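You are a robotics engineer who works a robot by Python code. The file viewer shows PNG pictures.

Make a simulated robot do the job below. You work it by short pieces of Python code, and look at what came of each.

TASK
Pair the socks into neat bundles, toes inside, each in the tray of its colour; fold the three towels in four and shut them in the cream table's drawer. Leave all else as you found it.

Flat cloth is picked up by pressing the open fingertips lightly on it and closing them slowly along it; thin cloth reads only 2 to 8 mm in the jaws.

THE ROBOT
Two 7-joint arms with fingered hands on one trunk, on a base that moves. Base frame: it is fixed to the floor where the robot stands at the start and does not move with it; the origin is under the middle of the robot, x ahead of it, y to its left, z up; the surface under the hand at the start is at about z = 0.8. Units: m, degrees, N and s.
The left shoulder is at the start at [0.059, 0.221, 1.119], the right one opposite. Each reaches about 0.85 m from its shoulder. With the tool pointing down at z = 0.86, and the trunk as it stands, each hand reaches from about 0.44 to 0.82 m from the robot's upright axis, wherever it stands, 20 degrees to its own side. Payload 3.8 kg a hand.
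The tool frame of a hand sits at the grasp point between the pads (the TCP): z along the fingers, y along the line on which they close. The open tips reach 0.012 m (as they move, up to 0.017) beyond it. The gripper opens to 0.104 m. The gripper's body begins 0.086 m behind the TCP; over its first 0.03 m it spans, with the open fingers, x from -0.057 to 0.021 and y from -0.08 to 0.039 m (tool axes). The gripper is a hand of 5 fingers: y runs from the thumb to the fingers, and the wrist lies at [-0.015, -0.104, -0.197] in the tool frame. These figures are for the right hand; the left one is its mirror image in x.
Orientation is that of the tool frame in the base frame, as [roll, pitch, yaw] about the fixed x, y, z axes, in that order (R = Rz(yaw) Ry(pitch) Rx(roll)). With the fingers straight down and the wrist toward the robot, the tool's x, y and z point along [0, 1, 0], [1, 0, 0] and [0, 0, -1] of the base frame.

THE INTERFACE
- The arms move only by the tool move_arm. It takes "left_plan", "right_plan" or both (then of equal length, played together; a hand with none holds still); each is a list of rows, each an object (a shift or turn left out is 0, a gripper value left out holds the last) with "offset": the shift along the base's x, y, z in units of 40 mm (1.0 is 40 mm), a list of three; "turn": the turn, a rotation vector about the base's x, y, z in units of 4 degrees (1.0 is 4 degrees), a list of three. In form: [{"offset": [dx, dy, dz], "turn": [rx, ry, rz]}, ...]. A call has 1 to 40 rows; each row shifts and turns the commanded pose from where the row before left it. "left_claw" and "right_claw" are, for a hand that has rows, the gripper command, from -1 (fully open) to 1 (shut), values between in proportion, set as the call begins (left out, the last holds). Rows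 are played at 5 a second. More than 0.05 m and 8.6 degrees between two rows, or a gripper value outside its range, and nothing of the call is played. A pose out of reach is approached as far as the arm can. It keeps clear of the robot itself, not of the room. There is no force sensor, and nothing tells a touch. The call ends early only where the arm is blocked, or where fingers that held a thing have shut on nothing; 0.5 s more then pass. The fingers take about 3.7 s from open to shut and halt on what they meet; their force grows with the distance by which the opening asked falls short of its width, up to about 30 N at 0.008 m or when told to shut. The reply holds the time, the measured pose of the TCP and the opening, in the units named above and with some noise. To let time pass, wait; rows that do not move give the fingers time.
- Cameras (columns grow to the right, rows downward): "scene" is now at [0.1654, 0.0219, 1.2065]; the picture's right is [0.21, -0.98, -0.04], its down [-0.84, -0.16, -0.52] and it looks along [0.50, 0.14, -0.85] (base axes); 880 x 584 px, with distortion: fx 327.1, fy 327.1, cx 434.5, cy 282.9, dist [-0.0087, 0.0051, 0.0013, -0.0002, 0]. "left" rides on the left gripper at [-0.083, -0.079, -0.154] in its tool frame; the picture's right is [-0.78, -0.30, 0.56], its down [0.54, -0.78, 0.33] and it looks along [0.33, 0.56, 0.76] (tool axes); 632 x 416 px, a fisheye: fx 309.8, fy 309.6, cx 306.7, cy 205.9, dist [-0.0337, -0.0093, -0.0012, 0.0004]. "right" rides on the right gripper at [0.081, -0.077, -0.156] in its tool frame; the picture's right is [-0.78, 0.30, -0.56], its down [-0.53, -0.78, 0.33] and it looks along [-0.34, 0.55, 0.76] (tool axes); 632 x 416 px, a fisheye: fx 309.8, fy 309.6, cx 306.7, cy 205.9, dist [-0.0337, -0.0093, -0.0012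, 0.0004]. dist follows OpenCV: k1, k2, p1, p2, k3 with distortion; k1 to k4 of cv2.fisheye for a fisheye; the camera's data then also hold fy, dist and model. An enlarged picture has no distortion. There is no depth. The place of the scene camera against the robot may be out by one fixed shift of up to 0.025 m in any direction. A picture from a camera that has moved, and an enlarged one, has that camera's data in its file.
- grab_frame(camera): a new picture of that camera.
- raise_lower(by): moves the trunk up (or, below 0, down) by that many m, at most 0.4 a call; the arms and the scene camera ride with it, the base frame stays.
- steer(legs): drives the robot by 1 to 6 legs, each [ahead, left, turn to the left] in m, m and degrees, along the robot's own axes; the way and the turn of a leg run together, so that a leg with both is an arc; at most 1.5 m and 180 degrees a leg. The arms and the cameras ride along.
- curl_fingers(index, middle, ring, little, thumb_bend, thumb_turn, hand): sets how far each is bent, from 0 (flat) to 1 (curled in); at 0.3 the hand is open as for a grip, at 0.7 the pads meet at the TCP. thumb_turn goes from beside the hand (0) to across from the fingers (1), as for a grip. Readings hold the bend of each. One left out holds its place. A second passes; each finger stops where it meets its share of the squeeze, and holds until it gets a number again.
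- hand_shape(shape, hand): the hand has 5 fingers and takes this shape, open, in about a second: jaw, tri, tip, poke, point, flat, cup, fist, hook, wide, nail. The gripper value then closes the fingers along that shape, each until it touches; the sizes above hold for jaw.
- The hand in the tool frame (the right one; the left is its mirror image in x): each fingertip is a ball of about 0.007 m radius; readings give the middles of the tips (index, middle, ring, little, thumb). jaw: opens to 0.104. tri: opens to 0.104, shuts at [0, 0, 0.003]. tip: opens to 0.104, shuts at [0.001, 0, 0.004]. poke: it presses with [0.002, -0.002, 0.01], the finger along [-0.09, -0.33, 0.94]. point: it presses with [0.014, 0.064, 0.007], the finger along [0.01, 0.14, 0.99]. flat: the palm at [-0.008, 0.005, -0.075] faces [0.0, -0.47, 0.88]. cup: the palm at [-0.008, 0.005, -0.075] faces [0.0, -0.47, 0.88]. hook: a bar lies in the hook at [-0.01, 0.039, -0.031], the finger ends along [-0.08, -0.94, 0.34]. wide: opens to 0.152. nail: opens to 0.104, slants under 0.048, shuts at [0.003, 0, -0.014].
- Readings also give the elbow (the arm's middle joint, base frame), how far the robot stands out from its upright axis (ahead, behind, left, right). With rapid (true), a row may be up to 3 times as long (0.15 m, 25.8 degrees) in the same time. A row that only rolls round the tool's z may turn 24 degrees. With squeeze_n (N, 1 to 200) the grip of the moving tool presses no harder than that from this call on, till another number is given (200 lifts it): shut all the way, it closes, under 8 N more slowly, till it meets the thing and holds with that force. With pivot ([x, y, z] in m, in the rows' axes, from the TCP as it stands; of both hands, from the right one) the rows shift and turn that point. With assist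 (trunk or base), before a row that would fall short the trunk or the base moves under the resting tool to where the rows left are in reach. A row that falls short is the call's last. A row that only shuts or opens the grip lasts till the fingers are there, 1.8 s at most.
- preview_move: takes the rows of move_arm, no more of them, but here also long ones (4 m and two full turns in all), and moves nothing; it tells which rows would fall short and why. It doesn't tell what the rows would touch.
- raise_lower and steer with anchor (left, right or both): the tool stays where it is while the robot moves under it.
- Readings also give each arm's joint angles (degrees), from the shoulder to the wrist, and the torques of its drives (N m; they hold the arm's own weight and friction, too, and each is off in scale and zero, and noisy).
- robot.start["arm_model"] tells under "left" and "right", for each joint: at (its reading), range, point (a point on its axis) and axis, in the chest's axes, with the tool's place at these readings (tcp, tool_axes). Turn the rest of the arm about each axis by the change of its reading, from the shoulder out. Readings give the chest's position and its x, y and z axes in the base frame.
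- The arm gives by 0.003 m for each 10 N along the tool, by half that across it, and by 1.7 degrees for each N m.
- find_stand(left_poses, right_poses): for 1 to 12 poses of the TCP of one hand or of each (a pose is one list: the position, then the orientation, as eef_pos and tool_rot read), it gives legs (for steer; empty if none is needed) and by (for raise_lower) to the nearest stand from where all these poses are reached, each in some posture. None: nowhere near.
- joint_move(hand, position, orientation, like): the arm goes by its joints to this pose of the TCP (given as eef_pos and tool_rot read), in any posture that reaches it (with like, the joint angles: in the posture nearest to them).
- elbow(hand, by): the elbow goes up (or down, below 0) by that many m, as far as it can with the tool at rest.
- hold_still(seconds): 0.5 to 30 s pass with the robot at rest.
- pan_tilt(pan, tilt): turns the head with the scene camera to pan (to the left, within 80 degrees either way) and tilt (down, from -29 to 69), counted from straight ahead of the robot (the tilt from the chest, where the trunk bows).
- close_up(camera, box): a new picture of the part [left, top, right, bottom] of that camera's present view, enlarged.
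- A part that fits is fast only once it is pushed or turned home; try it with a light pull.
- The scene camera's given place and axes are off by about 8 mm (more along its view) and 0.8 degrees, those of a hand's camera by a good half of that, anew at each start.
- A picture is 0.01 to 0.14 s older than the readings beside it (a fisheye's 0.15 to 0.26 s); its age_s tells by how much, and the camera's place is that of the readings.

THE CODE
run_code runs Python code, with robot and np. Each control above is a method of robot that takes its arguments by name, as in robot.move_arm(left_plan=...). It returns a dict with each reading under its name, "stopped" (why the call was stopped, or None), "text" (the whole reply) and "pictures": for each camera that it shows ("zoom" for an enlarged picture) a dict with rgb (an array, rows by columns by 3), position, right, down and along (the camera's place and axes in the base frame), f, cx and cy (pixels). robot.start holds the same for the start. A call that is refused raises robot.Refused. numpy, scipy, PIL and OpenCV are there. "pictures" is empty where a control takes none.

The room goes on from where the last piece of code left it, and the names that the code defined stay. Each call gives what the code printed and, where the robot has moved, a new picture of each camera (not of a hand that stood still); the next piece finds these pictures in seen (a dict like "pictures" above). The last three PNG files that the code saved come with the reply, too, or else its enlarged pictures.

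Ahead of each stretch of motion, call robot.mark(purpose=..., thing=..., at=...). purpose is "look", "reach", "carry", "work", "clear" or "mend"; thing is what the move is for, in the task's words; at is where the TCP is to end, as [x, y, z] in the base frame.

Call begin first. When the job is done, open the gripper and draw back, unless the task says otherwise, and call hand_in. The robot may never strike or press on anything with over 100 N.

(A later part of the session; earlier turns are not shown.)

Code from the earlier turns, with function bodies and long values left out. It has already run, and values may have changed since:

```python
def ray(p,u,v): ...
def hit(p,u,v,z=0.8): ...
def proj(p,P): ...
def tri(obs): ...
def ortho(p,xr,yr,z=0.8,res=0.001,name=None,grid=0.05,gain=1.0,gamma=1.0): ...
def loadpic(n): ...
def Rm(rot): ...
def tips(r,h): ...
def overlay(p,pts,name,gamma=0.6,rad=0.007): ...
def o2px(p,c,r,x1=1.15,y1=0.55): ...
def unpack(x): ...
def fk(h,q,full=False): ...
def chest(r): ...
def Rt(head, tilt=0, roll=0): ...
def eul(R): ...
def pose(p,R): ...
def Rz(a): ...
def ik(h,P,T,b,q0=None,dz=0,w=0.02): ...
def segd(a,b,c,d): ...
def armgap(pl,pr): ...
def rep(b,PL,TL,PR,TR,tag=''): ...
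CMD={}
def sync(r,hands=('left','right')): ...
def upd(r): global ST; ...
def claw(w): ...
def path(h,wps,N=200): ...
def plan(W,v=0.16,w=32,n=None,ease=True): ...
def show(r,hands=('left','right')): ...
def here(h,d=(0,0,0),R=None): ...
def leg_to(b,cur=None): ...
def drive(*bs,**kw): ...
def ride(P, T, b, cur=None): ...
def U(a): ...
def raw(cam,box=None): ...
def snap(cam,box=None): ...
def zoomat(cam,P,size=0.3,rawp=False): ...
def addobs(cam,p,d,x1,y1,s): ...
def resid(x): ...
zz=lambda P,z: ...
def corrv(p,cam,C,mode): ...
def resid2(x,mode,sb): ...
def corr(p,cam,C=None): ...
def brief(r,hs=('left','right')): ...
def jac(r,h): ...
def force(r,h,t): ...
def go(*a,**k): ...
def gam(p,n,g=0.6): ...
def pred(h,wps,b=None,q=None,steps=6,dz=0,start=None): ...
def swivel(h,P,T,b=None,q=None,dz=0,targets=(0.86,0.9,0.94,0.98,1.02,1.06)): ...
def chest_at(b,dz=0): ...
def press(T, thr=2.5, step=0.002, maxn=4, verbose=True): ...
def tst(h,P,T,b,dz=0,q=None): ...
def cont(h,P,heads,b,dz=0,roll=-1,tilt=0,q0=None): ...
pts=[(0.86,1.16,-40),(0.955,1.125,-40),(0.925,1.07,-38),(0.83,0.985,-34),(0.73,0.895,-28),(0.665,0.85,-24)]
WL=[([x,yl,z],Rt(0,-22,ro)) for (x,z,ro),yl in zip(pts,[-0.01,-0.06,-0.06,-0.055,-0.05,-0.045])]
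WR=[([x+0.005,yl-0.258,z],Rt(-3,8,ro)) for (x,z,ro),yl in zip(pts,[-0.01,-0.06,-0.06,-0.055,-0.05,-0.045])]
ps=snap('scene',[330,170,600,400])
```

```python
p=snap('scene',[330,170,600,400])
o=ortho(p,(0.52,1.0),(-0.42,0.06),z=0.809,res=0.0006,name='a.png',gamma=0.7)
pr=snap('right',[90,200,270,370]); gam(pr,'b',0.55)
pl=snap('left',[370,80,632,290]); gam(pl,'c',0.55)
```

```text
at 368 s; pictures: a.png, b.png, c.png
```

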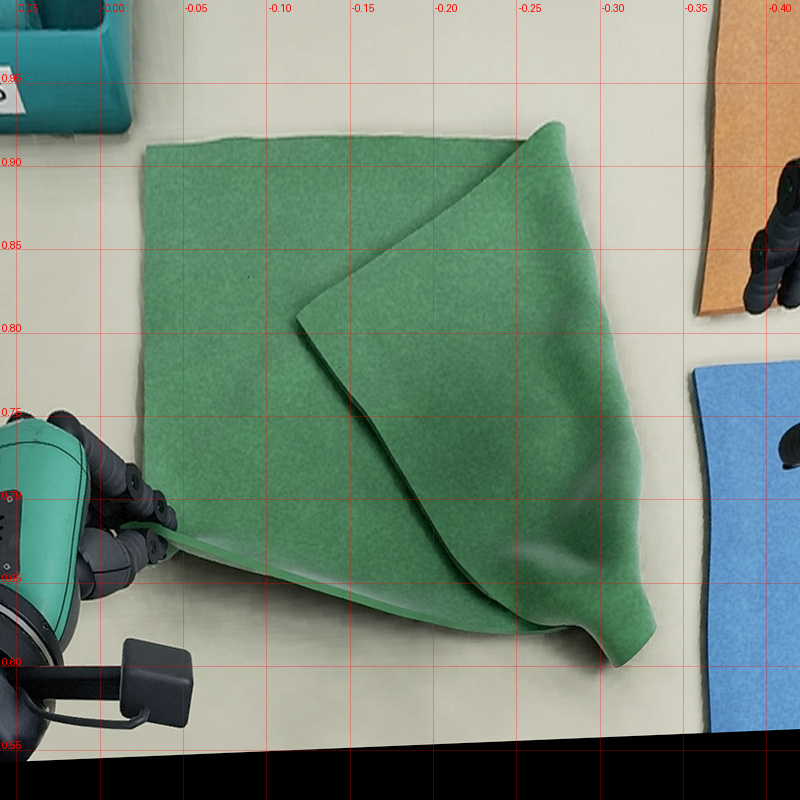

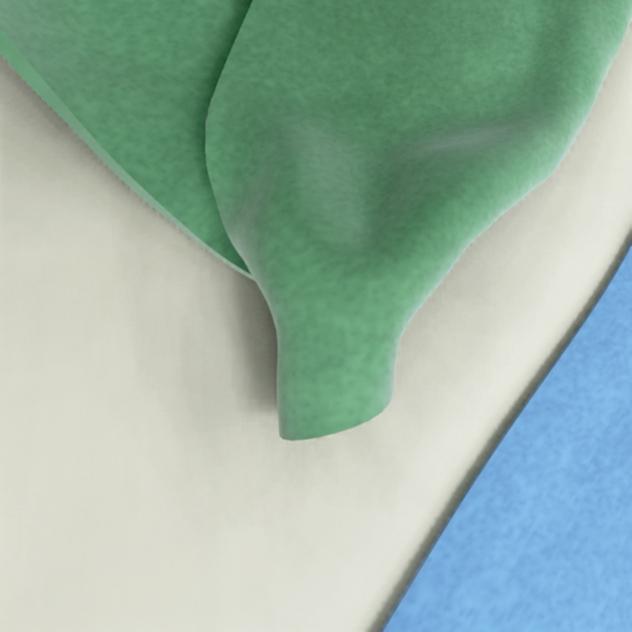

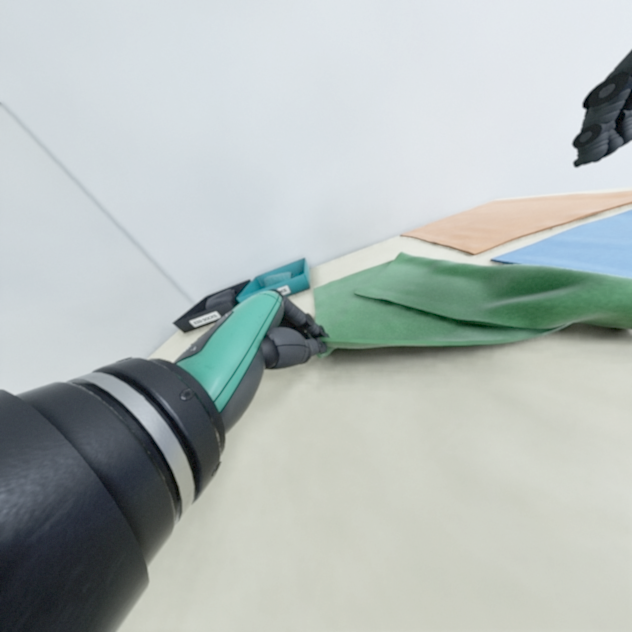

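```python
ps=snap('scene',[490,320,570,390]); gam(ps,'a',0.55)
pr=snap('right',[120,280,220,370]); gam(pr,'b',0.5)
q=pred('right',[([0.64,-0.33,0.90],Rt(60,0,-1)),([0.61,-0.32,0.86],Rt(100,0,-1)),([0.61,-0.32,0.817],Rt(100,0,-1)),([0.68,-0.33,0.95],Rt(60,0,-10)),([0.78,-0.33,1.12],Rt(0,8,-35))])
```

```text
right [ 0.64 -0.33  0.9 ] err 0.0 q [-29.  92.  15. 124.  95. -37. -22.] elbow [ 0.361 -0.637  1.193] minz 1.126
right [ 0.61 -0.32  0.86] err 0.0 q [-55. 108.  31. 112. 133. -44. -83.] elbow [ 0.428 -0.605  1.226] minz 1.205
right [ 0.61  -0.32   0.817] err 0.0 q [-63. 113.  32. 108. 139. -38. -91.] elbow [ 0.45  -0.592  1.219] minz 1.218
right [ 0.68 -0.33  0.95] err 0.0 q [-35.  90.  28. 119. 109. -37. -35.] elbow [ 0.357 -0.638  1.189] minz 1.189
right [ 0.78 -0.33  1.12] err 0.0 q [-29. 101.  36. 133.  26. -56.  92.] elbow [ 0.387 -0.624  1.242] minz 1.158
at 368 s; pictures: a.png, b.png
```

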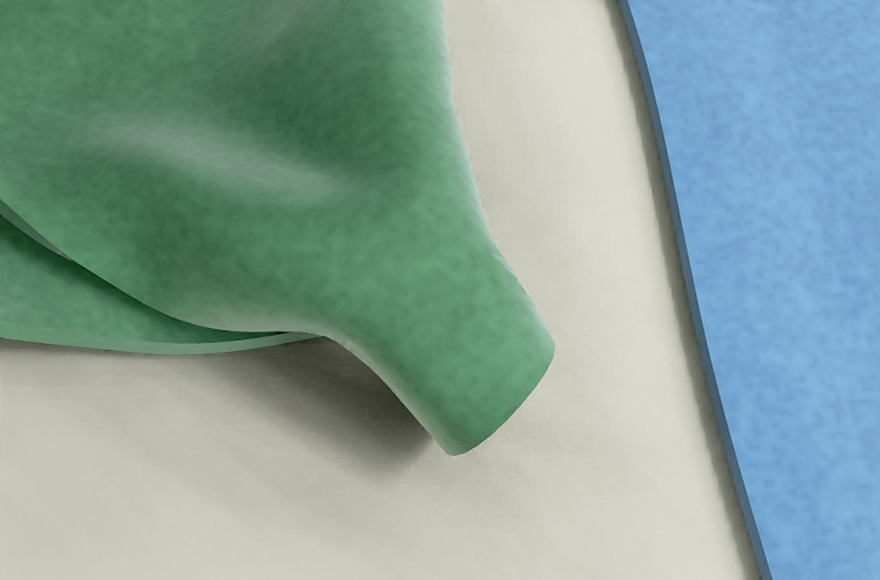

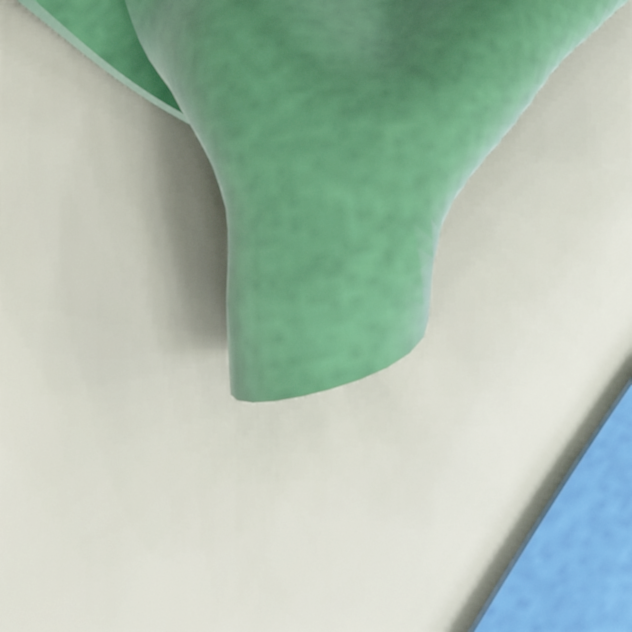

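```python
ps=snap('scene',[405,235,505,315]); gam(ps,'a',0.55)
pl=snap('left',[370,85,500,200]); gam(pl,'b',0.5)
pr=snap('right',[110,60,300,200]); gam(pr,'c',0.5)
```

```text
at 368 s; pictures: a.png, b.png, c.png
```

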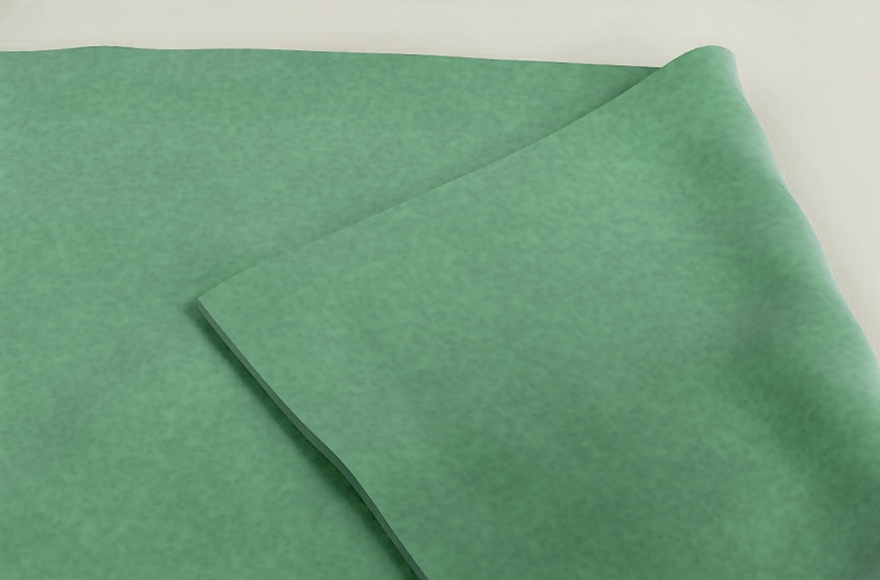

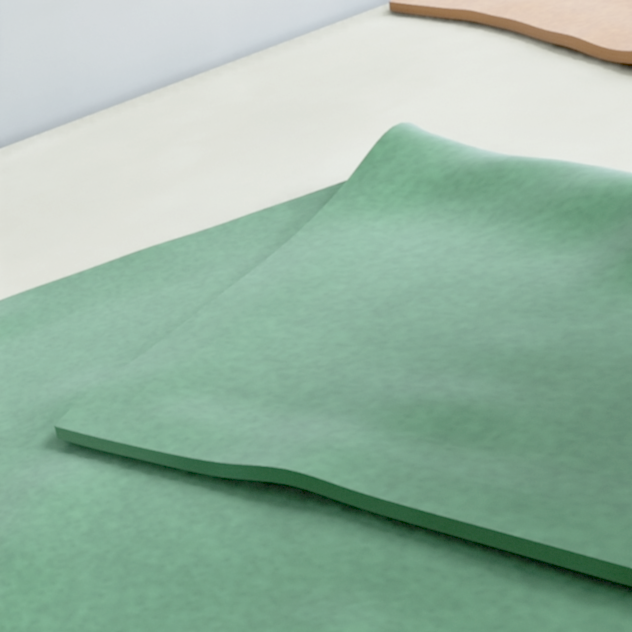

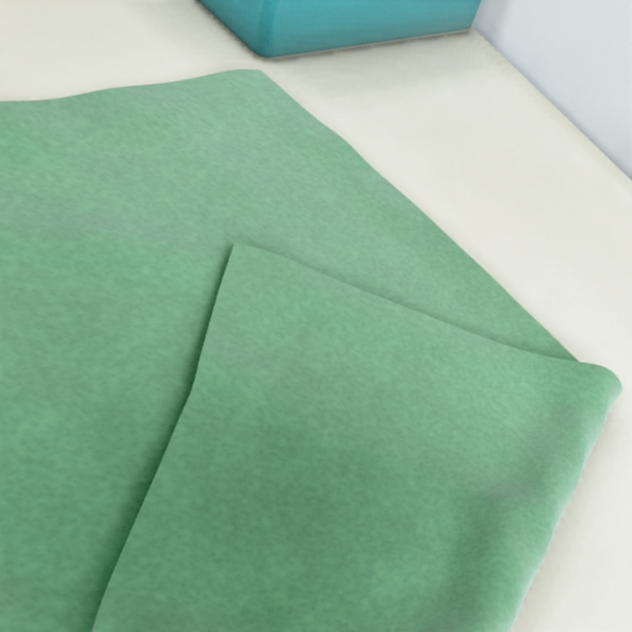

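```python
WL=[([0.63,-0.037,0.836],Rt(0,-16,-25)),([0.605,-0.033,0.834],Rt(0,-12,-26))]
WR=[([0.77,-0.22,0.93],Rt(45,0,-3)),([0.84,-0.07,0.87],Rt(70,0,-1))]
pred('left',WL); q=pred('right',WR)
q=pred('right',[([0.84,-0.06,0.815],Rt(70,0,-1)),([0.84,-0.10,0.95],Rt(70,0,-12)),([0.85,-0.17,1.10],Rt(70,0,-30)),([0.86,-0.22,1.25],Rt(70,0,-45)),([0.86,-0.16,1.15],Rt(70,0,-42)),([0.85,0.0,0.99],Rt(70,0,-35)),([0.84,0.17,0.84],Rt(65,0,-25))],q=q,start=WR[-1])
q=pred('left',[([0.61,-0.08,0.95],Rt(-5,0,-35)),([0.625,-0.16,1.10],Rt(-15,0,-50)),([0.635,-0.21,1.25],Rt(-20,0,-62)),([0.635,-0.15,1.15],Rt(-15,0,-55)),([0.625,0.02,0.99],Rt(-5,0,-42)),([0.615,0.20,0.84],Rt(0,-5,-30))],start=WL[-1])
```

```text
left [ 0.63  -0.037  0.836] err 0.0 q [ 17.  41. -55. 123. -19. -51.  78.] elbow [0.233 0.26  0.965] minz 0.965
left [ 0.605 -0.033  0.834] err 0.0 q [ 13.  42. -56. 127. -25. -54.  78.] elbow [0.217 0.264 0.967] minz 0.965
right [ 0.77 -0.22  0.93] err 0.0 q [ 41.  43. -31. 104.  56. -70.  -1.] elbow [ 0.458 -0.514  1.026] minz 1.026
right [ 0.84 -0.07  0.87] err 0.0 q [ 62.  11. -43.  52.  64. -65. -40.] elbow [ 0.535 -0.346  1.054] minz 1.022
right [ 0.84  -0.06   0.815] err 0.0 q [ 61.   6. -43.  42.  64. -59. -46.] elbow [ 0.53  -0.323  1.048] minz 1.048
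right [ 0.84 -0.1   0.95] err 0.0 q [ 58.  20. -35.  69.  70. -68. -38.] elbow [ 0.527 -0.398  1.045] minz 1.041
right [ 0.85 -0.17  1.1 ] err 0.0 q [ 59.  29. -20.  77.  85. -72. -41.] elbow [ 0.524 -0.445  1.063] minz 1.047
right [ 0.86 -0.22  1.25] err 0.0 q [ 70.  29. -11.  70.  94. -75. -42.] elbow [ 0.543 -0.449  1.112] minz 1.069
right [ 0.86 -0.16  1.15] err 0.0 q [ 59.  26. -14.  76.  90. -67. -45.] elbow [ 0.527 -0.432  1.061] minz 1.061
right [0.85 0.   0.99] err 0.0 q [ 54.  10. -28.  66.  77. -51. -50.] elbow [ 0.515 -0.349  1.022] minz 1.022
right [0.84 0.17 0.84] err 26.4 q [ 69. -20. -53.  11. 100. -22. -69.] elbow [ 0.499 -0.192  1.092] minz 1.024
left [ 0.61 -0.08  0.95] err 0.0 q [ 24.  33. -61. 137. -27. -72.  59.] elbow [0.27  0.232 0.953] minz 0.953
left [ 0.625 -0.16   1.1  ] err 0.0 q [ 38.  18. -61. 138. -23. -73.  49.] elbow [0.352 0.175 0.962] minz 0.952
left [ 0.635 -0.21   1.25 ] err 0.0 q [ 54.   3. -55. 132. -16. -75.  43.] elbow [0.43  0.11  1.014] minz 0.967
left [ 0.635 -0.15   1.15 ] err 0.0 q [ 41.  17. -57. 139. -20. -72.  47.] elbow [0.369 0.174 0.973] minz 0.973
left [0.625 0.02  0.99 ] err 18.6 q [  7.  44. -34. 141. -20. -51.  55.] elbow [0.197 0.274 0.974] minz 0.954
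left [0.615 0.2   0.84 ] err 2.6 q [-18.  62. -10. 121. -13. -22.  74.] elbow [0.128 0.327 1.053] minz 0.995
at 368 s; pictures: none, as the robot has not moved
```

```python
robot.mark(purpose="reach",thing="green towel",at=[0.83,-0.07,0.87])
WR=[([0.77,-0.22,0.93],Rt(45,0,-3)),([0.825,-0.07,0.87],Rt(70,0,-1))]
r=go(L=WL,R=WR,rw=0.04,v=0.16,w=40)
p=snap('scene',[300,190,560,400])
o=ortho(p,(0.52,1.0),(-0.40,0.08),z=0.809,res=0.0006,name='a.png',gamma=0.7)
```

```text
t 370.8 stopped None base [0.2023, -0.1436, 10.0] chest [0.2002, -0.1443, 1.1984]
  left [0.6054, -0.0329, 0.834] err mm [0.4 0.1 0. ] deg [-0.1  0.  -0.2] w 0.0 elb [0.218, 0.2661, 0.9691] q [13.6, 42.8, -56.2, 126.8, -24.8, -54.3, 78.3]
     tq [6.45, 2.69, 3.77, 6.67, -0.64, 0.33, 0.0] bend [0.65, 0.71, 0.72, 0.72, 0.7, 1.0] tipz [0.8336 0.8279 0.8276 0.8374 0.8313]
  right [0.8244, -0.0702, 0.8702] err mm [-0.6 -0.2  0.2] deg [-0.1  0.   0.1] w 0.0415 elb [0.531, -0.3639, 1.0471] q [60.5, 14.5, -45.9, 59.4, 64.9, -65.0, -35.2]
     tq [18.64, -0.33, 5.3, 7.21, 0.22, 0.51, -0.09] bend [0.54, 0.55, 0.54, 0.54, 0.53, 1.0] tipz [0.8665 0.8677 0.8704 0.8834 0.8677]
at 371 s; pictures: scene, right, left, a.png
```

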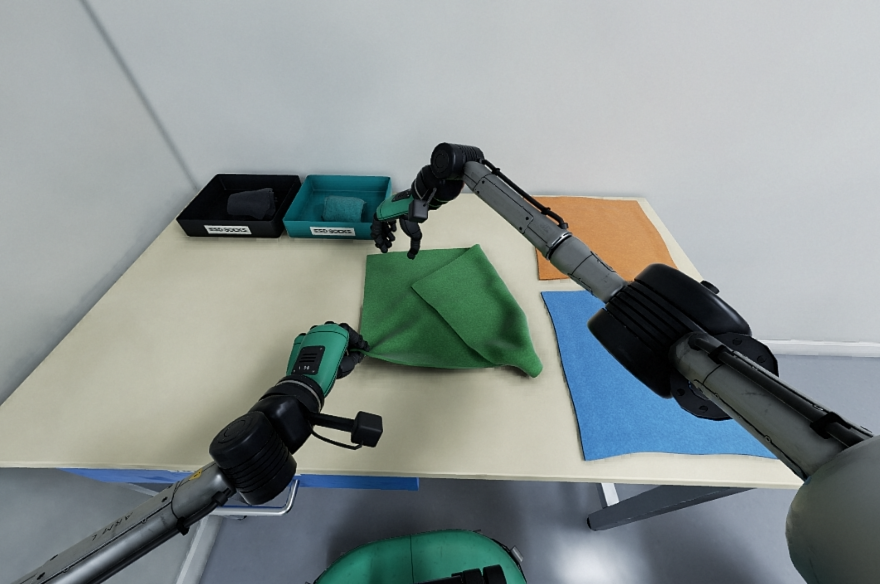

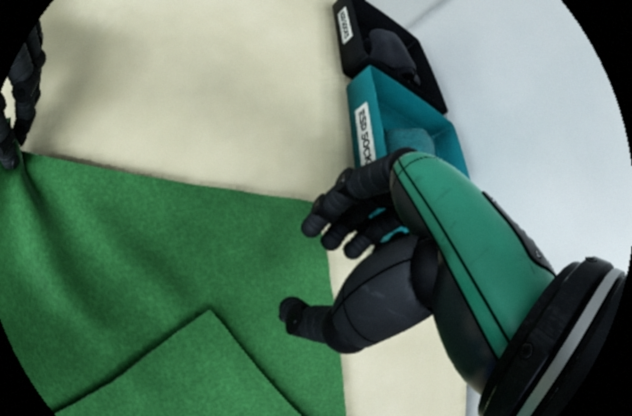

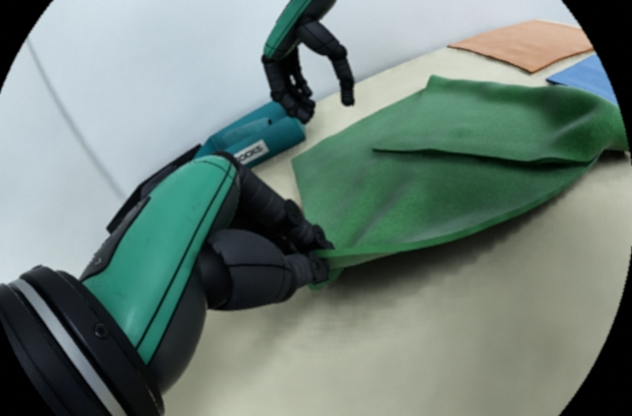

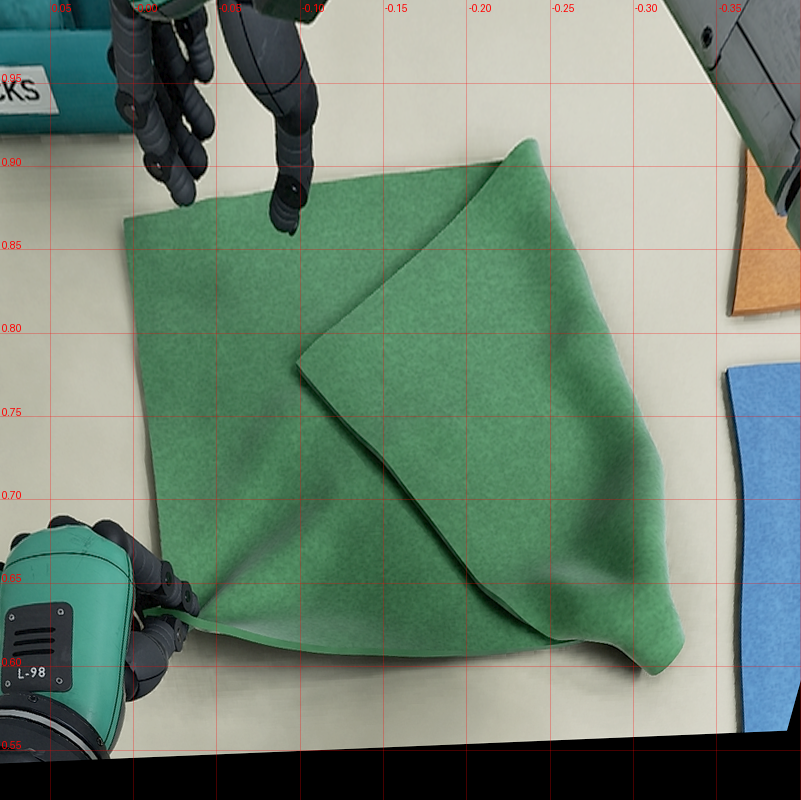

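```python
RZ=Rt(78,0,-1)
robot.mark(purpose="reach",thing="green towel",at=[0.835,-0.036,0.816])
r=go(R=[([0.834,-0.04,0.845],RZ),([0.835,-0.036,0.823],RZ)],v=0.1,quiet=True)
r=press({'right':([0.835,-0.036,0.819],RZ)})
print(CMD['right'][0])
pr=snap('right',[200,130,420,350]); gam(pr,'a',0.6)
```

```text
press {'right': (0.819, 0.4, 0.3)}
  press {'right': (0.817, 2.3, 1.6)}
  press {'right': (0.815, 5.3, 3.4)}
[ 0.835 -0.036  0.815]
at 375 s; pictures: scene, right, a.png
```

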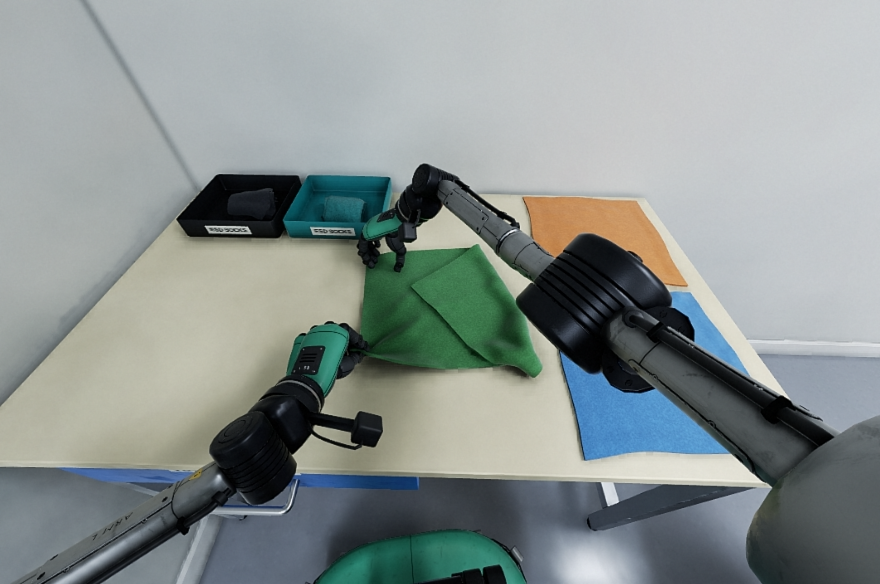

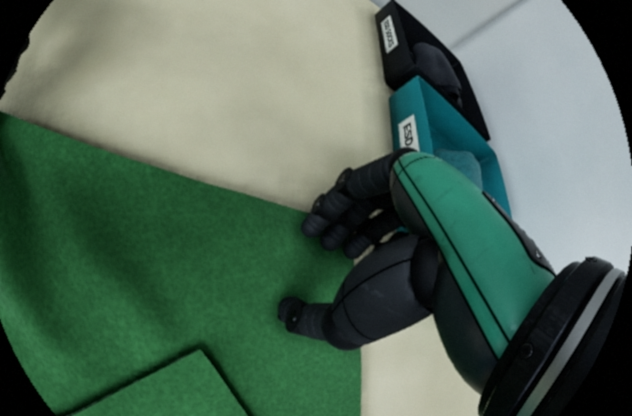

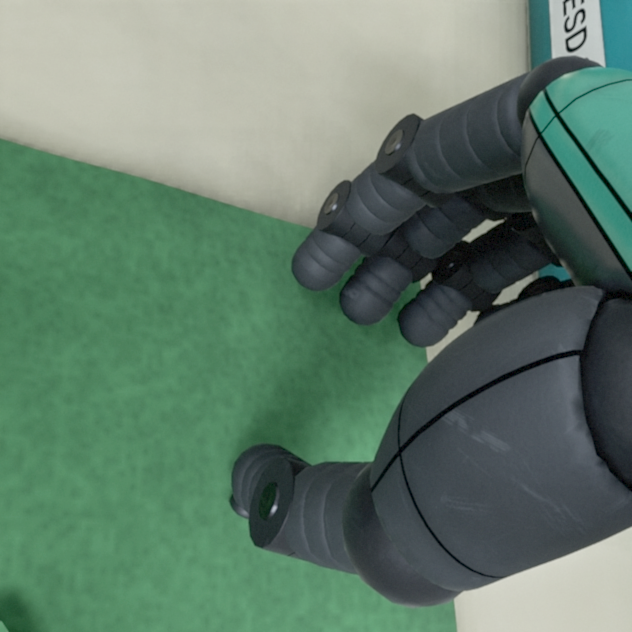

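```python
robot.mark(purpose="work",thing="green towel",at=[0.835,-0.07,0.89])
r=go(R=[([0.833,-0.046,0.815],RZ)],rw=0.0,n=9,quiet=True); brief(r,['right'])
r=go(L=[([0.606,-0.04,0.85],Rt(0,-8,-27)),([0.612,-0.065,0.895],Rt(-3,-4,-30))],R=[([0.833,-0.05,0.84],RZ),([0.835,-0.07,0.89],Rt(76,0,-6))],v=0.1,quiet=True); brief(r,['left','right'])
pr=snap('right',[200,130,420,350]); gam(pr,'a',0.6)
```

```text
r cmdz 0.8150 z 0.8192 rot [ 0.2 -0.2  0. ] w 0.0 tq [16.31, 0.15, 2.14, 5.36, -0.28, -0.21, -0.16] tipz [0.0051, 0.0041, 0.0016, -0.0119, 0.004]
l cmdz 0.8950 z 0.8951 rot [-0.2 -0.2 -0.1] w 0.0 tq [6.75, 1.15, 3.54, 6.67, -0.81, 0.53, 0.1] tipz [0.0057, 0.005, 0.0006, -0.0135, 0.0032]
r cmdz 0.8900 z 0.8901 rot [-0.  -0.2 -0. ] w 0.0 tq [20.02, -0.95, 4.98, 6.72, 0.4, 0.4, -0.17] tipz [0.0051, 0.0041, 0.0016, -0.0119, 0.004]
at 380 s; pictures: scene, right, left, a.png
```

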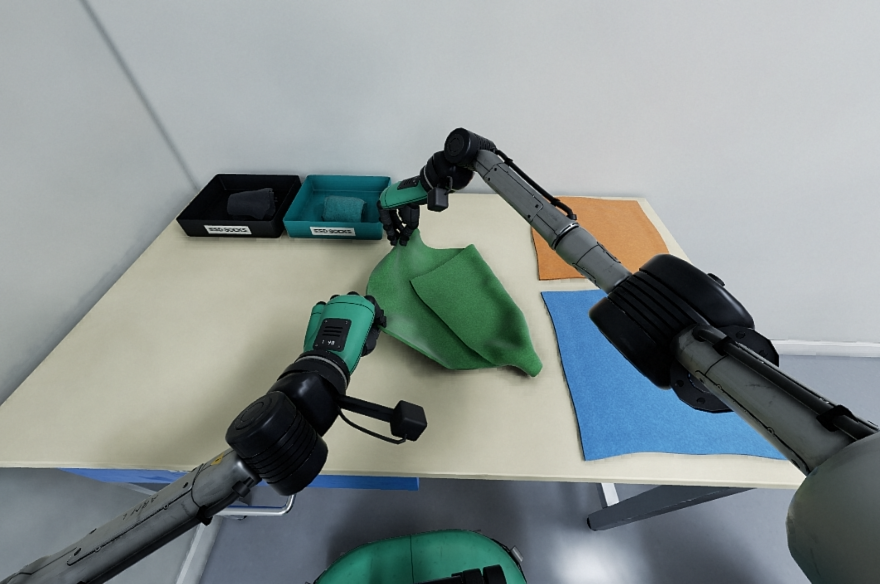

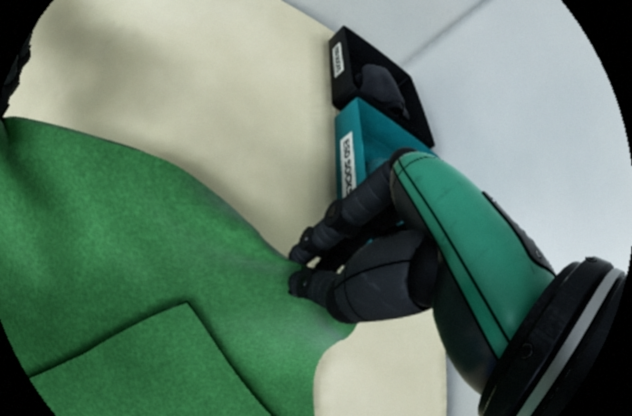

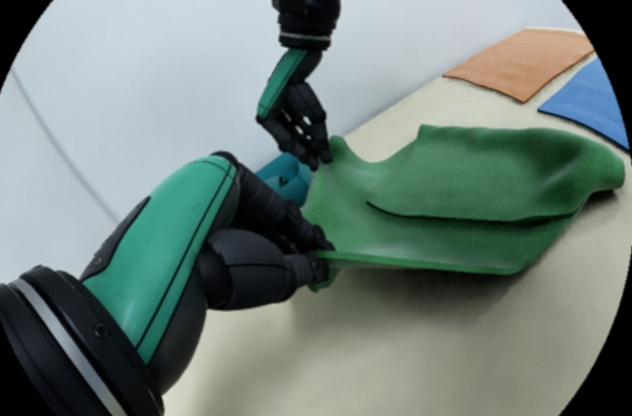

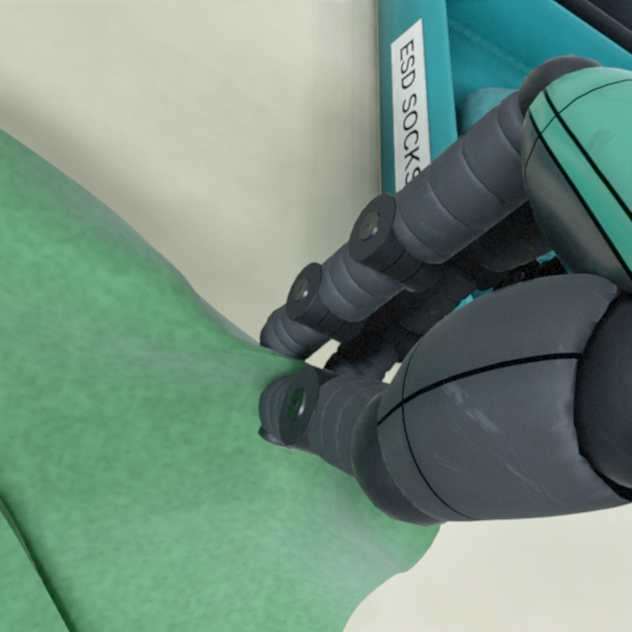

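```python
WL=[([0.615,-0.11,0.98],Rt(-8,0,-36)),([0.625,-0.17,1.11],Rt(-15,0,-48)),([0.635,-0.21,1.255],Rt(-20,0,-60))]
WR=[([0.848,-0.115,0.98],Rt(72,0,-15)),([0.86,-0.175,1.11],Rt(70,0,-30)),([0.87,-0.215,1.255],Rt(70,0,-42))]
pred('left',WL); pred('right',WR)
robot.mark(purpose="work",thing="green towel",at=[0.87,-0.215,1.255])
r=go(L=WL,R=WR,v=0.16)
r=robot.hold_still(seconds=0.6); upd(r)
```

```text
left [ 0.615 -0.11   0.98 ] err 0.0 q [ 27.  27. -62. 136. -24. -74.  54.] elbow [0.295 0.209 0.948] minz 0.948
left [ 0.625 -0.17   1.11 ] err 0.0 q [ 40.  14. -61. 137. -20. -77.  46.] elbow [0.366 0.156 0.964] minz 0.949
left [ 0.635 -0.21   1.255] err 0.0 q [ 55.   1. -53. 131. -13. -77.  41.] elbow [0.435 0.101 1.019] minz 0.971
right [ 0.848 -0.115  0.98 ] err 0.0 q [ 61.  23. -35.  68.  78. -68. -42.] elbow [ 0.533 -0.412  1.061] minz 1.056
right [ 0.86  -0.175  1.11 ] err 0.0 q [ 63.  30. -23.  73.  89. -71. -42.] elbow [ 0.531 -0.45   1.079] minz 1.063
right [ 0.87  -0.215  1.255] err 0.0 q [ 76.  30. -16.  65.  95. -75. -42.] elbow [ 0.55  -0.449  1.136] minz 1.087
t 384.0 stopped None base [0.2023, -0.1436, 10.0] chest [0.2, -0.1448, 1.1985]
  left [0.6355, -0.2098, 1.2548] err mm [ 0.5  0.2 -0.2] deg [ 0.1 -0.   0.2] w 0.0 elb [0.4521, 0.133, 1.0531] q [63.3, 6.5, -57.5, 131.0, -9.8, -79.1, 49.8]
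     tq [10.76, -2.3, 5.03, 2.95, -0.88, 0.79, 0.12] bend [0.66, 0.71, 0.72, 0.72, 0.7, 1.0] tipz [1.2579 1.2529 1.2539 1.2627 1.2527]
  right [0.8687, -0.2157, 1.2555] err mm [-1.3 -0.7  0.5] deg [-0.1 -0.1 -0.1] w 0.0 elb [0.549, -0.449, 1.135] q [75.4, 30.1, -15.7, 65.5, 94.5, -75.6, -42.0]
     tq [19.27, 1.45, 4.11, 6.13, 0.55, 0.89, -0.17] bend [0.66, 0.7, 0.71, 0.72, 0.7, 1.0] tipz [1.2556 1.2549 1.2546 1.266  1.2464]
at 385 s; pictures: scene, right, left
```

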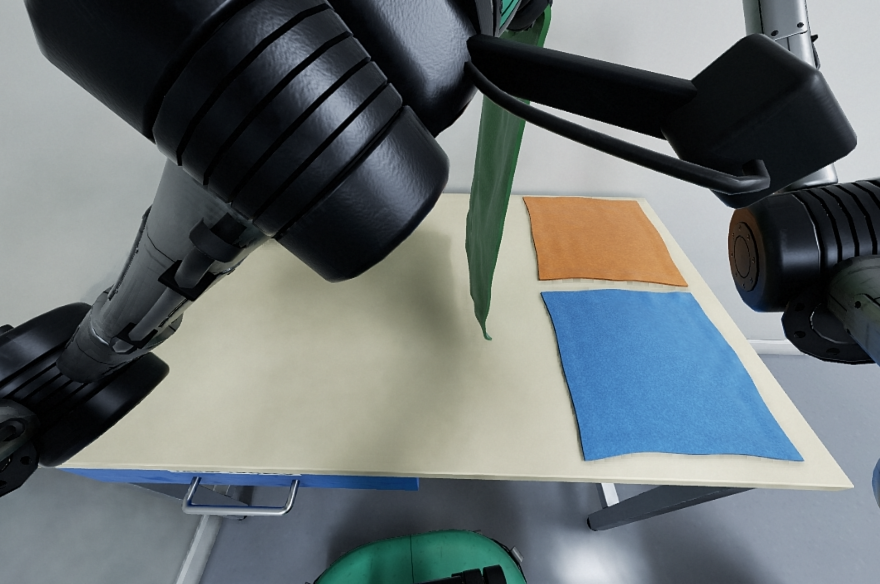

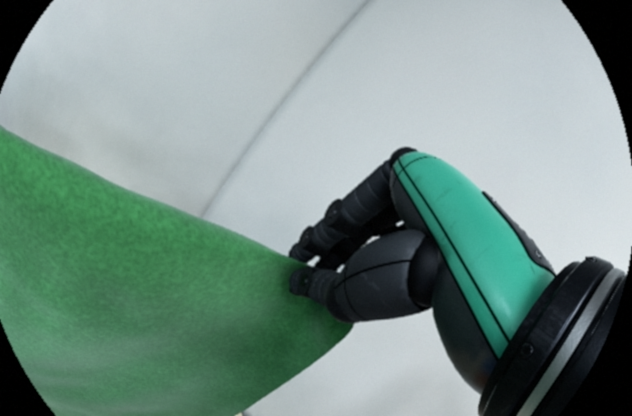

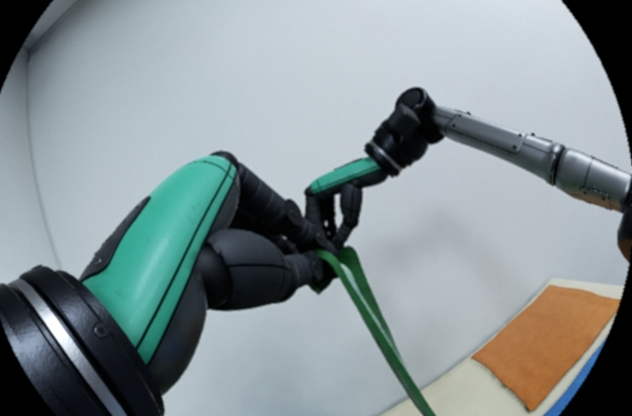

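```python
ps=snap('scene',[400,180,600,360]); gam(ps,'a',0.6)
pr=snap('right',[0,250,350,416]); gam(pr,'b',0.6)
p=snap('scene')
print(hit(p,489,339,0.807),hit(p,489,339,0.83),hit(p,470,250,0.807))
pts=[(-0.255,1.235),(-0.22,1.185),(-0.13,1.10),(-0.02,0.995),(0.09,0.895),(0.155,0.845)]
xs=[0.63,0.63,0.625,0.62,0.615,0.61]
WL=[([x,y+0.005,z],Rt(h,0,ro)) for x,(y,z),h,ro in zip(xs,pts,[-22,-20,-15,-8,-3,0],[-58,-52,-42,-30,-24,-22])]
WR=[([x+0.237,y-0.005,z],Rt(h,0,ro)) for x,(y,z),h,ro in zip(xs,pts,[70,70,70,68,64,60],[-42,-42,-40,-36,-32,-28])]
pred('left',WL); pred('right',WR)
```

```text
[ 0.6664 -0.246   0.807 ] [ 0.6517 -0.2418  0.83  ] [ 0.8981 -0.2206  0.807 ]
left [ 0.63  -0.25   1.235] err 0.0 q [ 63.   2. -62. 127. -12. -79.  51.] elbow [0.455 0.108 1.051] minz 1.051
left [ 0.63  -0.215  1.185] err 0.0 q [ 58.   9. -62. 132. -10. -81.  51.] elbow [0.435 0.14  1.03 ] minz 1.030
left [ 0.625 -0.125  1.1  ] err 0.6 q [ 47.  26. -58. 141.  -5. -80.  52.] elbow [0.374 0.218 1.003] minz 1.003
left [ 0.62  -0.015  0.995] err 13.1 q [ 24.  39. -41. 141.   1. -71.  45.] elbow [0.266 0.262 0.974] minz 0.974
left [0.615 0.095 0.895] err 8.4 q [  2.  56. -26. 135.   2. -50.  52.] elbow [0.175 0.314 1.02 ] minz 0.977
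left [0.61  0.16  0.845] err 0.0 q [ -7.  62. -20. 127.   1. -39.  57.] elbow [0.152 0.327 1.044] minz 1.025
right [ 0.867 -0.26   1.235] err 0.0 q [ 72.  34. -12.  65.  98. -79. -46.] elbow [ 0.539 -0.469  1.124] minz 1.124
right [ 0.867 -0.225  1.185] err 0.0 q [ 64.  32. -13.  71.  96. -73. -47.] elbow [ 0.531 -0.461  1.09 ] minz 1.090
right [ 0.862 -0.135  1.1  ] err 0.0 q [ 56.  25. -19.  75.  90. -63. -48.] elbow [ 0.521 -0.428  1.048] minz 1.048
right [ 0.857 -0.025  0.995] err 0.0 q [ 53.  14. -29.  68.  80. -50. -49.] elbow [ 0.513 -0.37   1.021] minz 1.021
right [0.852 0.085 0.895] err 0.0 q [ 56.  -4. -34.  44.  74. -35. -55.] elbow [ 0.508 -0.279  1.031] minz 1.018
right [0.847 0.15  0.845] err 12.0 q [ 68. -19. -44.  11.  96. -21. -73.] elbow [ 0.502 -0.198  1.09 ] minz 1.037
at 388 s; pictures: a.png, b.png
```

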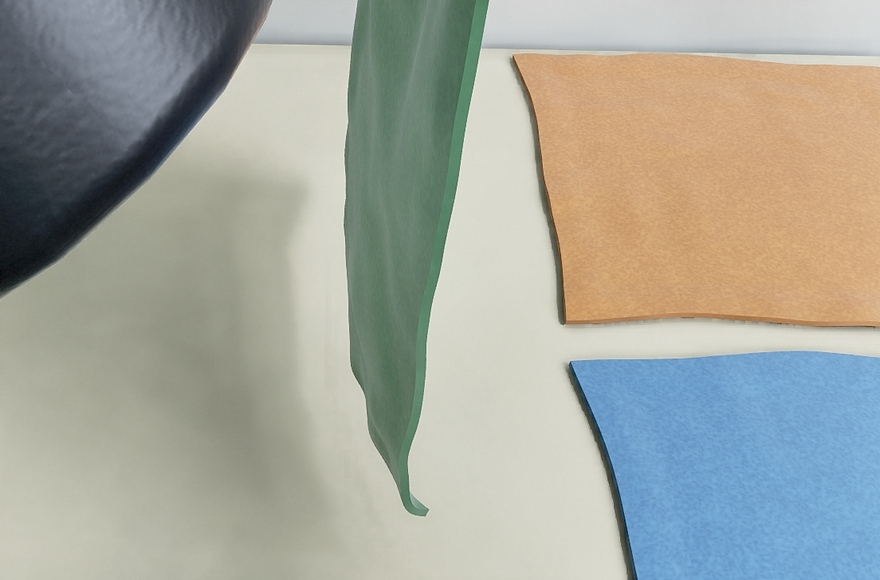

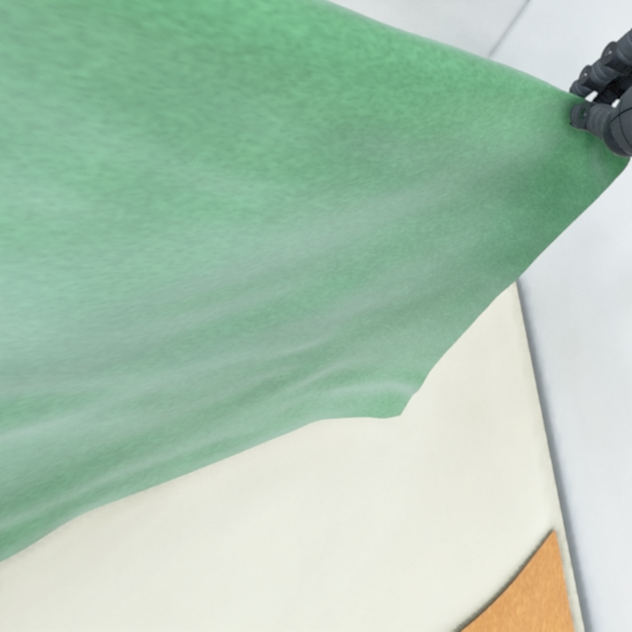

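```python
pts=[(-0.285,1.235),(-0.25,1.185),(-0.16,1.10),(-0.05,0.995),(0.06,0.895),(0.125,0.842)]
xs=[0.635,0.635,0.632,0.628,0.62,0.612]
WL=[([x,y+0.005,z],Rt(h,0,ro)) for x,(y,z),h,ro in zip(xs,pts,[-24,-24,-24,-22,-16,-10],[-56,-48,-33,-17,-12,-14])]
WR=[([x+0.237,y-0.005,z],Rt(h,0,ro)) for x,(y,z),h,ro in zip(xs,pts,[70,70,70,68,64,60],[-42,-42,-40,-36,-32,-28])]
pred('left',WL); pred('right',WR)
r=go(L=WL,R=WR,v=0.14,dry=True)
```

```text
left [ 0.635 -0.28   1.235] err 0.0 q [ 65.  -3. -62. 122. -10. -78.  51.] elbow [0.461 0.086 1.06 ] minz 1.054
left [ 0.635 -0.245  1.185] err 0.0 q [ 61.   4. -61. 127.  -3. -80.  49.] elbow [0.447 0.119 1.04 ] minz 1.040
left [ 0.632 -0.155  1.1  ] err 0.0 q [ 52.  21. -54. 135.  14. -80.  44.] elbow [0.401 0.199 1.017] minz 1.017
left [ 0.628 -0.045  0.995] err 0.0 q [ 42.  41. -47. 135.  30. -73.  37.] elbow [0.324 0.281 1.02 ] minz 1.013
left [0.62  0.065 0.895] err 0.0 q [ 27.  60. -42. 130.  31. -53.  37.] elbow [0.237 0.333 1.052] minz 1.023
left [0.612 0.13  0.842] err 0.0 q [ 15.  68. -39. 125.  21. -39.  46.] elbow [0.198 0.347 1.074] minz 1.056
right [ 0.872 -0.29   1.235] err 0.0 q [ 74.  35. -12.  60.  99. -82. -49.] elbow [ 0.538 -0.476  1.133] minz 1.133
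right [ 0.872 -0.255  1.185] err 0.0 q [ 65.  33. -11.  67.  98. -76. -50.] elbow [ 0.53  -0.469  1.096] minz 1.096
right [ 0.869 -0.165  1.1  ] err 0.0 q [ 57.  27. -17.  73.  92. -65. -51.] elbow [ 0.52  -0.438  1.051] minz 1.051
right [ 0.865 -0.055  0.995] err 0.0 q [ 53.  16. -26.  68.  82. -52. -51.] elbow [ 0.513 -0.382  1.021] minz 1.021
right [0.857 0.055 0.895] err 0.0 q [ 54.   0. -33.  49.  74. -37. -55.] elbow [ 0.507 -0.3    1.021] minz 1.015
right [0.849 0.12  0.842] err 0.7 q [ 67. -18. -27.  11.  83. -26. -76.] elbow [ 0.509 -0.211  1.086] minz 1.024
26 rows; every row is in reach
left fingertips at the last pose, as now bent (base frame): [[0.619, 0.121, 0.838], [0.617, 0.143, 0.837], [0.617, 0.157, 0.842], [0.618, 0.173, 0.854], [0.612, 0.131, 0.838]]
right fingertips at the last pose, as now bent (base frame): [[0.847, 0.129, 0.841], [0.863, 0.119, 0.84], [0.873, 0.106, 0.842], [0.884, 0.095, 0.854], [0.846, 0.114, 0.835]]
at 388 s; pictures: scene
```

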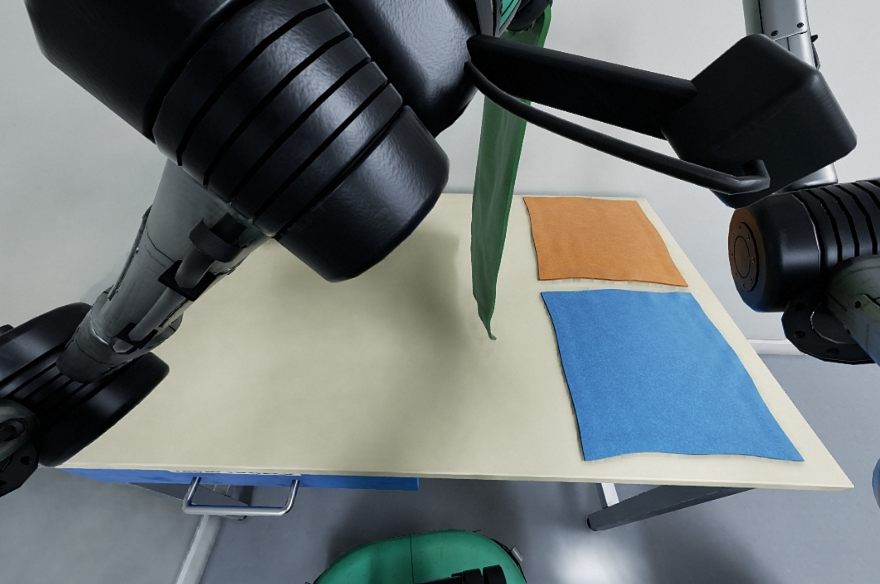

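```python
robot.mark(purpose="work",thing="green towel",at=[0.849,0.12,0.842])
r=go(L=WL,R=WR,v=0.13)
p=snap('scene')
o=ortho(p,(0.50,1.0),(-0.42,0.25),z=0.809,res=0.0008,name='a.png',gamma=0.7)
```

```text
t 394.4 stopped None base [0.2023, -0.1436, 10.0] chest [0.2, -0.1446, 1.1984]
  left [0.6122, 0.1305, 0.8418] err mm [ 0.2  0.5 -0.2] deg [-0. -0. -0.] w 0.0 elb [0.201, 0.3501, 1.079] q [17.2, 69.0, -41.7, 125.4, 20.3, -38.7, 48.1]
     tq [7.76, 7.36, 5.85, 4.59, -0.17, 0.28, 0.08] bend [0.66, 0.71, 0.72, 0.72, 0.7, 1.0] tipz [0.8379 0.8382 0.841  0.8552 0.8385]
  right [0.8484, 0.1198, 0.8428] err mm [-0.6 -0.2  0.8] deg [ 0.2 -0.3 -0.2] w 0.0 elb [0.509, -0.221, 1.0749] q [65.4, -14.3, -43.7, 17.0, 93.5, -23.9, -69.9]
     tq [19.92, -3.67, 2.14, 7.57, 0.3, 0.41, -0.2] bend [0.67, 0.7, 0.71, 0.72, 0.7, 1.0] tipz [0.8411 0.8406 0.8416 0.8545 0.8342]
at 394 s; pictures: scene, right, left, a.png
```

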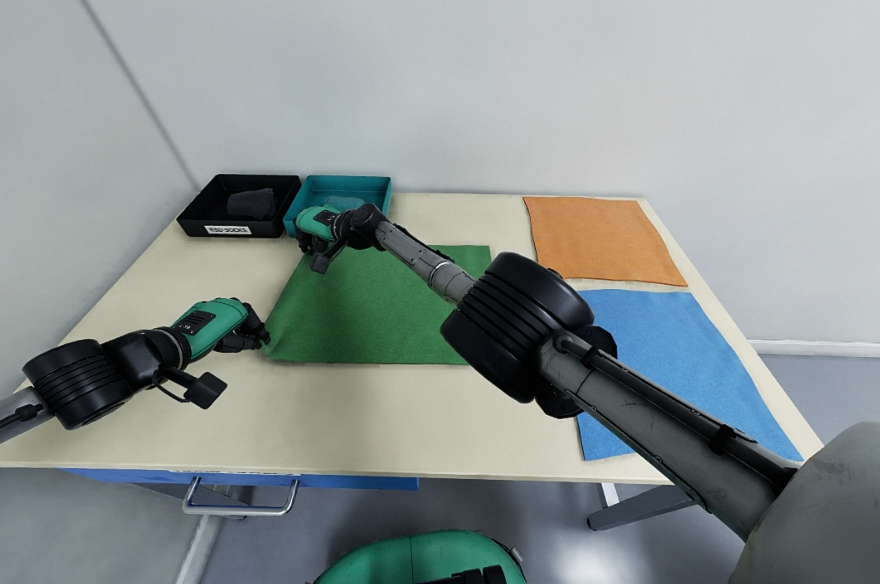

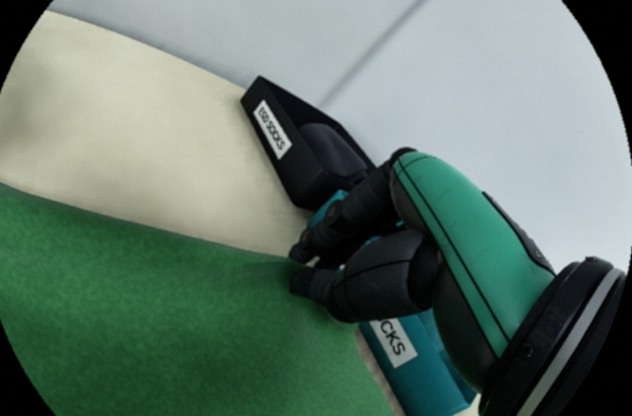

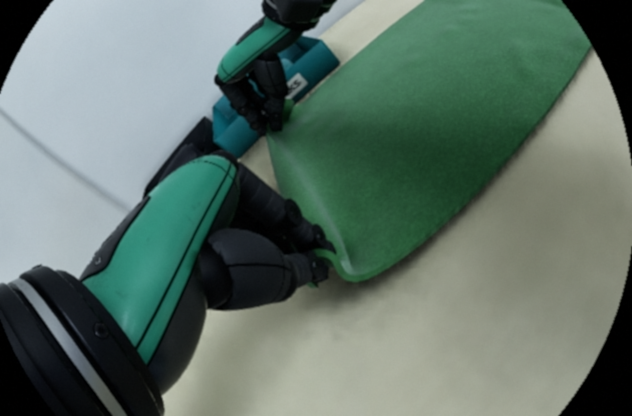

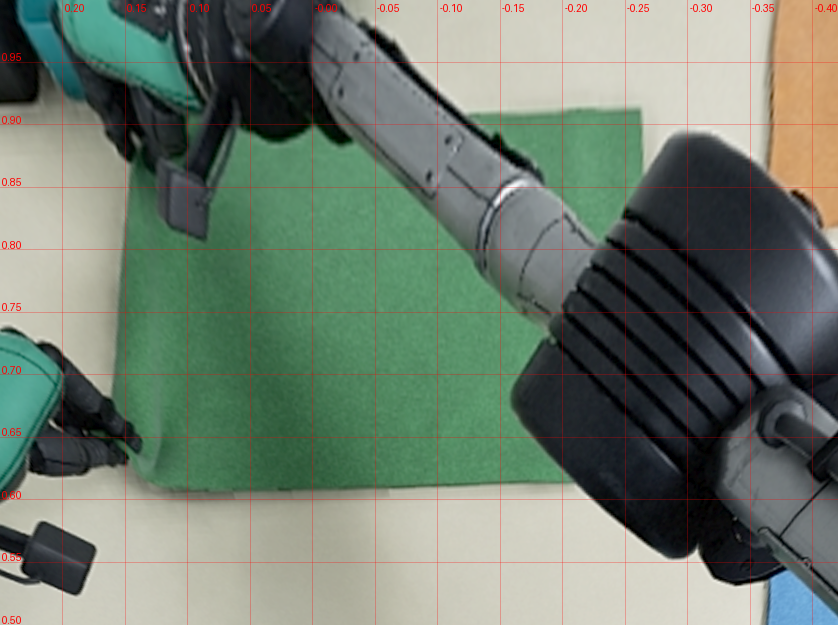

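```python
robot.mark(purpose="clear",thing="green towel",at=[0.76,-0.22,0.90])
r=go(L=[([0.606,0.14,0.838],Rt(-10,0,-14))],R=[([0.848,0.122,0.845],Rt(60,0,-28))],lw=0.04,rw=0.04,n=8,quiet=True)
WL=[([0.595,0.165,0.865],Rt(-10,0,-10)),([0.65,0.17,0.90],Rt(-5,0,-4)),([0.74,0.125,0.90],Rt(0,-3,-1))]
WR=[([0.84,0.11,0.885],Rt(56,0,-24)),([0.80,-0.05,0.92],Rt(30,0,-10)),([0.74,-0.215,0.90],Rt(0,3,-1))]
r=go(L=WL,R=WR,v=0.18,w=40,lw=0.055,rw=0.055)
p=snap('scene')
o=ortho(p,(0.50,1.0),(-0.42,0.25),z=0.809,res=0.0008,name='a.png',gamma=0.7)
```

```text
t 401.1 stopped None base [0.2023, -0.1436, 10.0] chest [0.1998, -0.1443, 1.1996]
  left [0.7408, 0.1248, 0.8996] err mm [ 0.8 -0.2 -0.4] deg [ 0.1 -0.1 -0.3] w 0.0533 elb [0.3379, 0.2891, 1.043] q [48.4, 42.5, -45.9, 98.8, 41.5, -67.3, 32.2]
     tq [13.29, 3.94, 7.16, 4.79, -0.27, 0.65, 0.14] bend [0.49, 0.49, 0.49, 0.49, 0.5, 1.0] tipz [0.8961 0.8961 0.8981 0.9105 0.896 ]
  right [0.7394, -0.2153, 0.901] err mm [-0.6 -0.3  1. ] deg [-0.   0.1  0.2] w 0.0539 elb [0.5018, -0.539, 1.1501] q [81.8, 54.3, -91.9, 114.7, 40.0, -69.7, 82.0]
     tq [14.97, 1.07, 8.02, 3.08, -0.83, -0.01, -0.16] bend [0.49, 0.49, 0.49, 0.49, 0.5, 1.0] tipz [0.8983 0.8974 0.8999 0.9109 0.8966]
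at 401 s; pictures: scene, right, left, a.png
```

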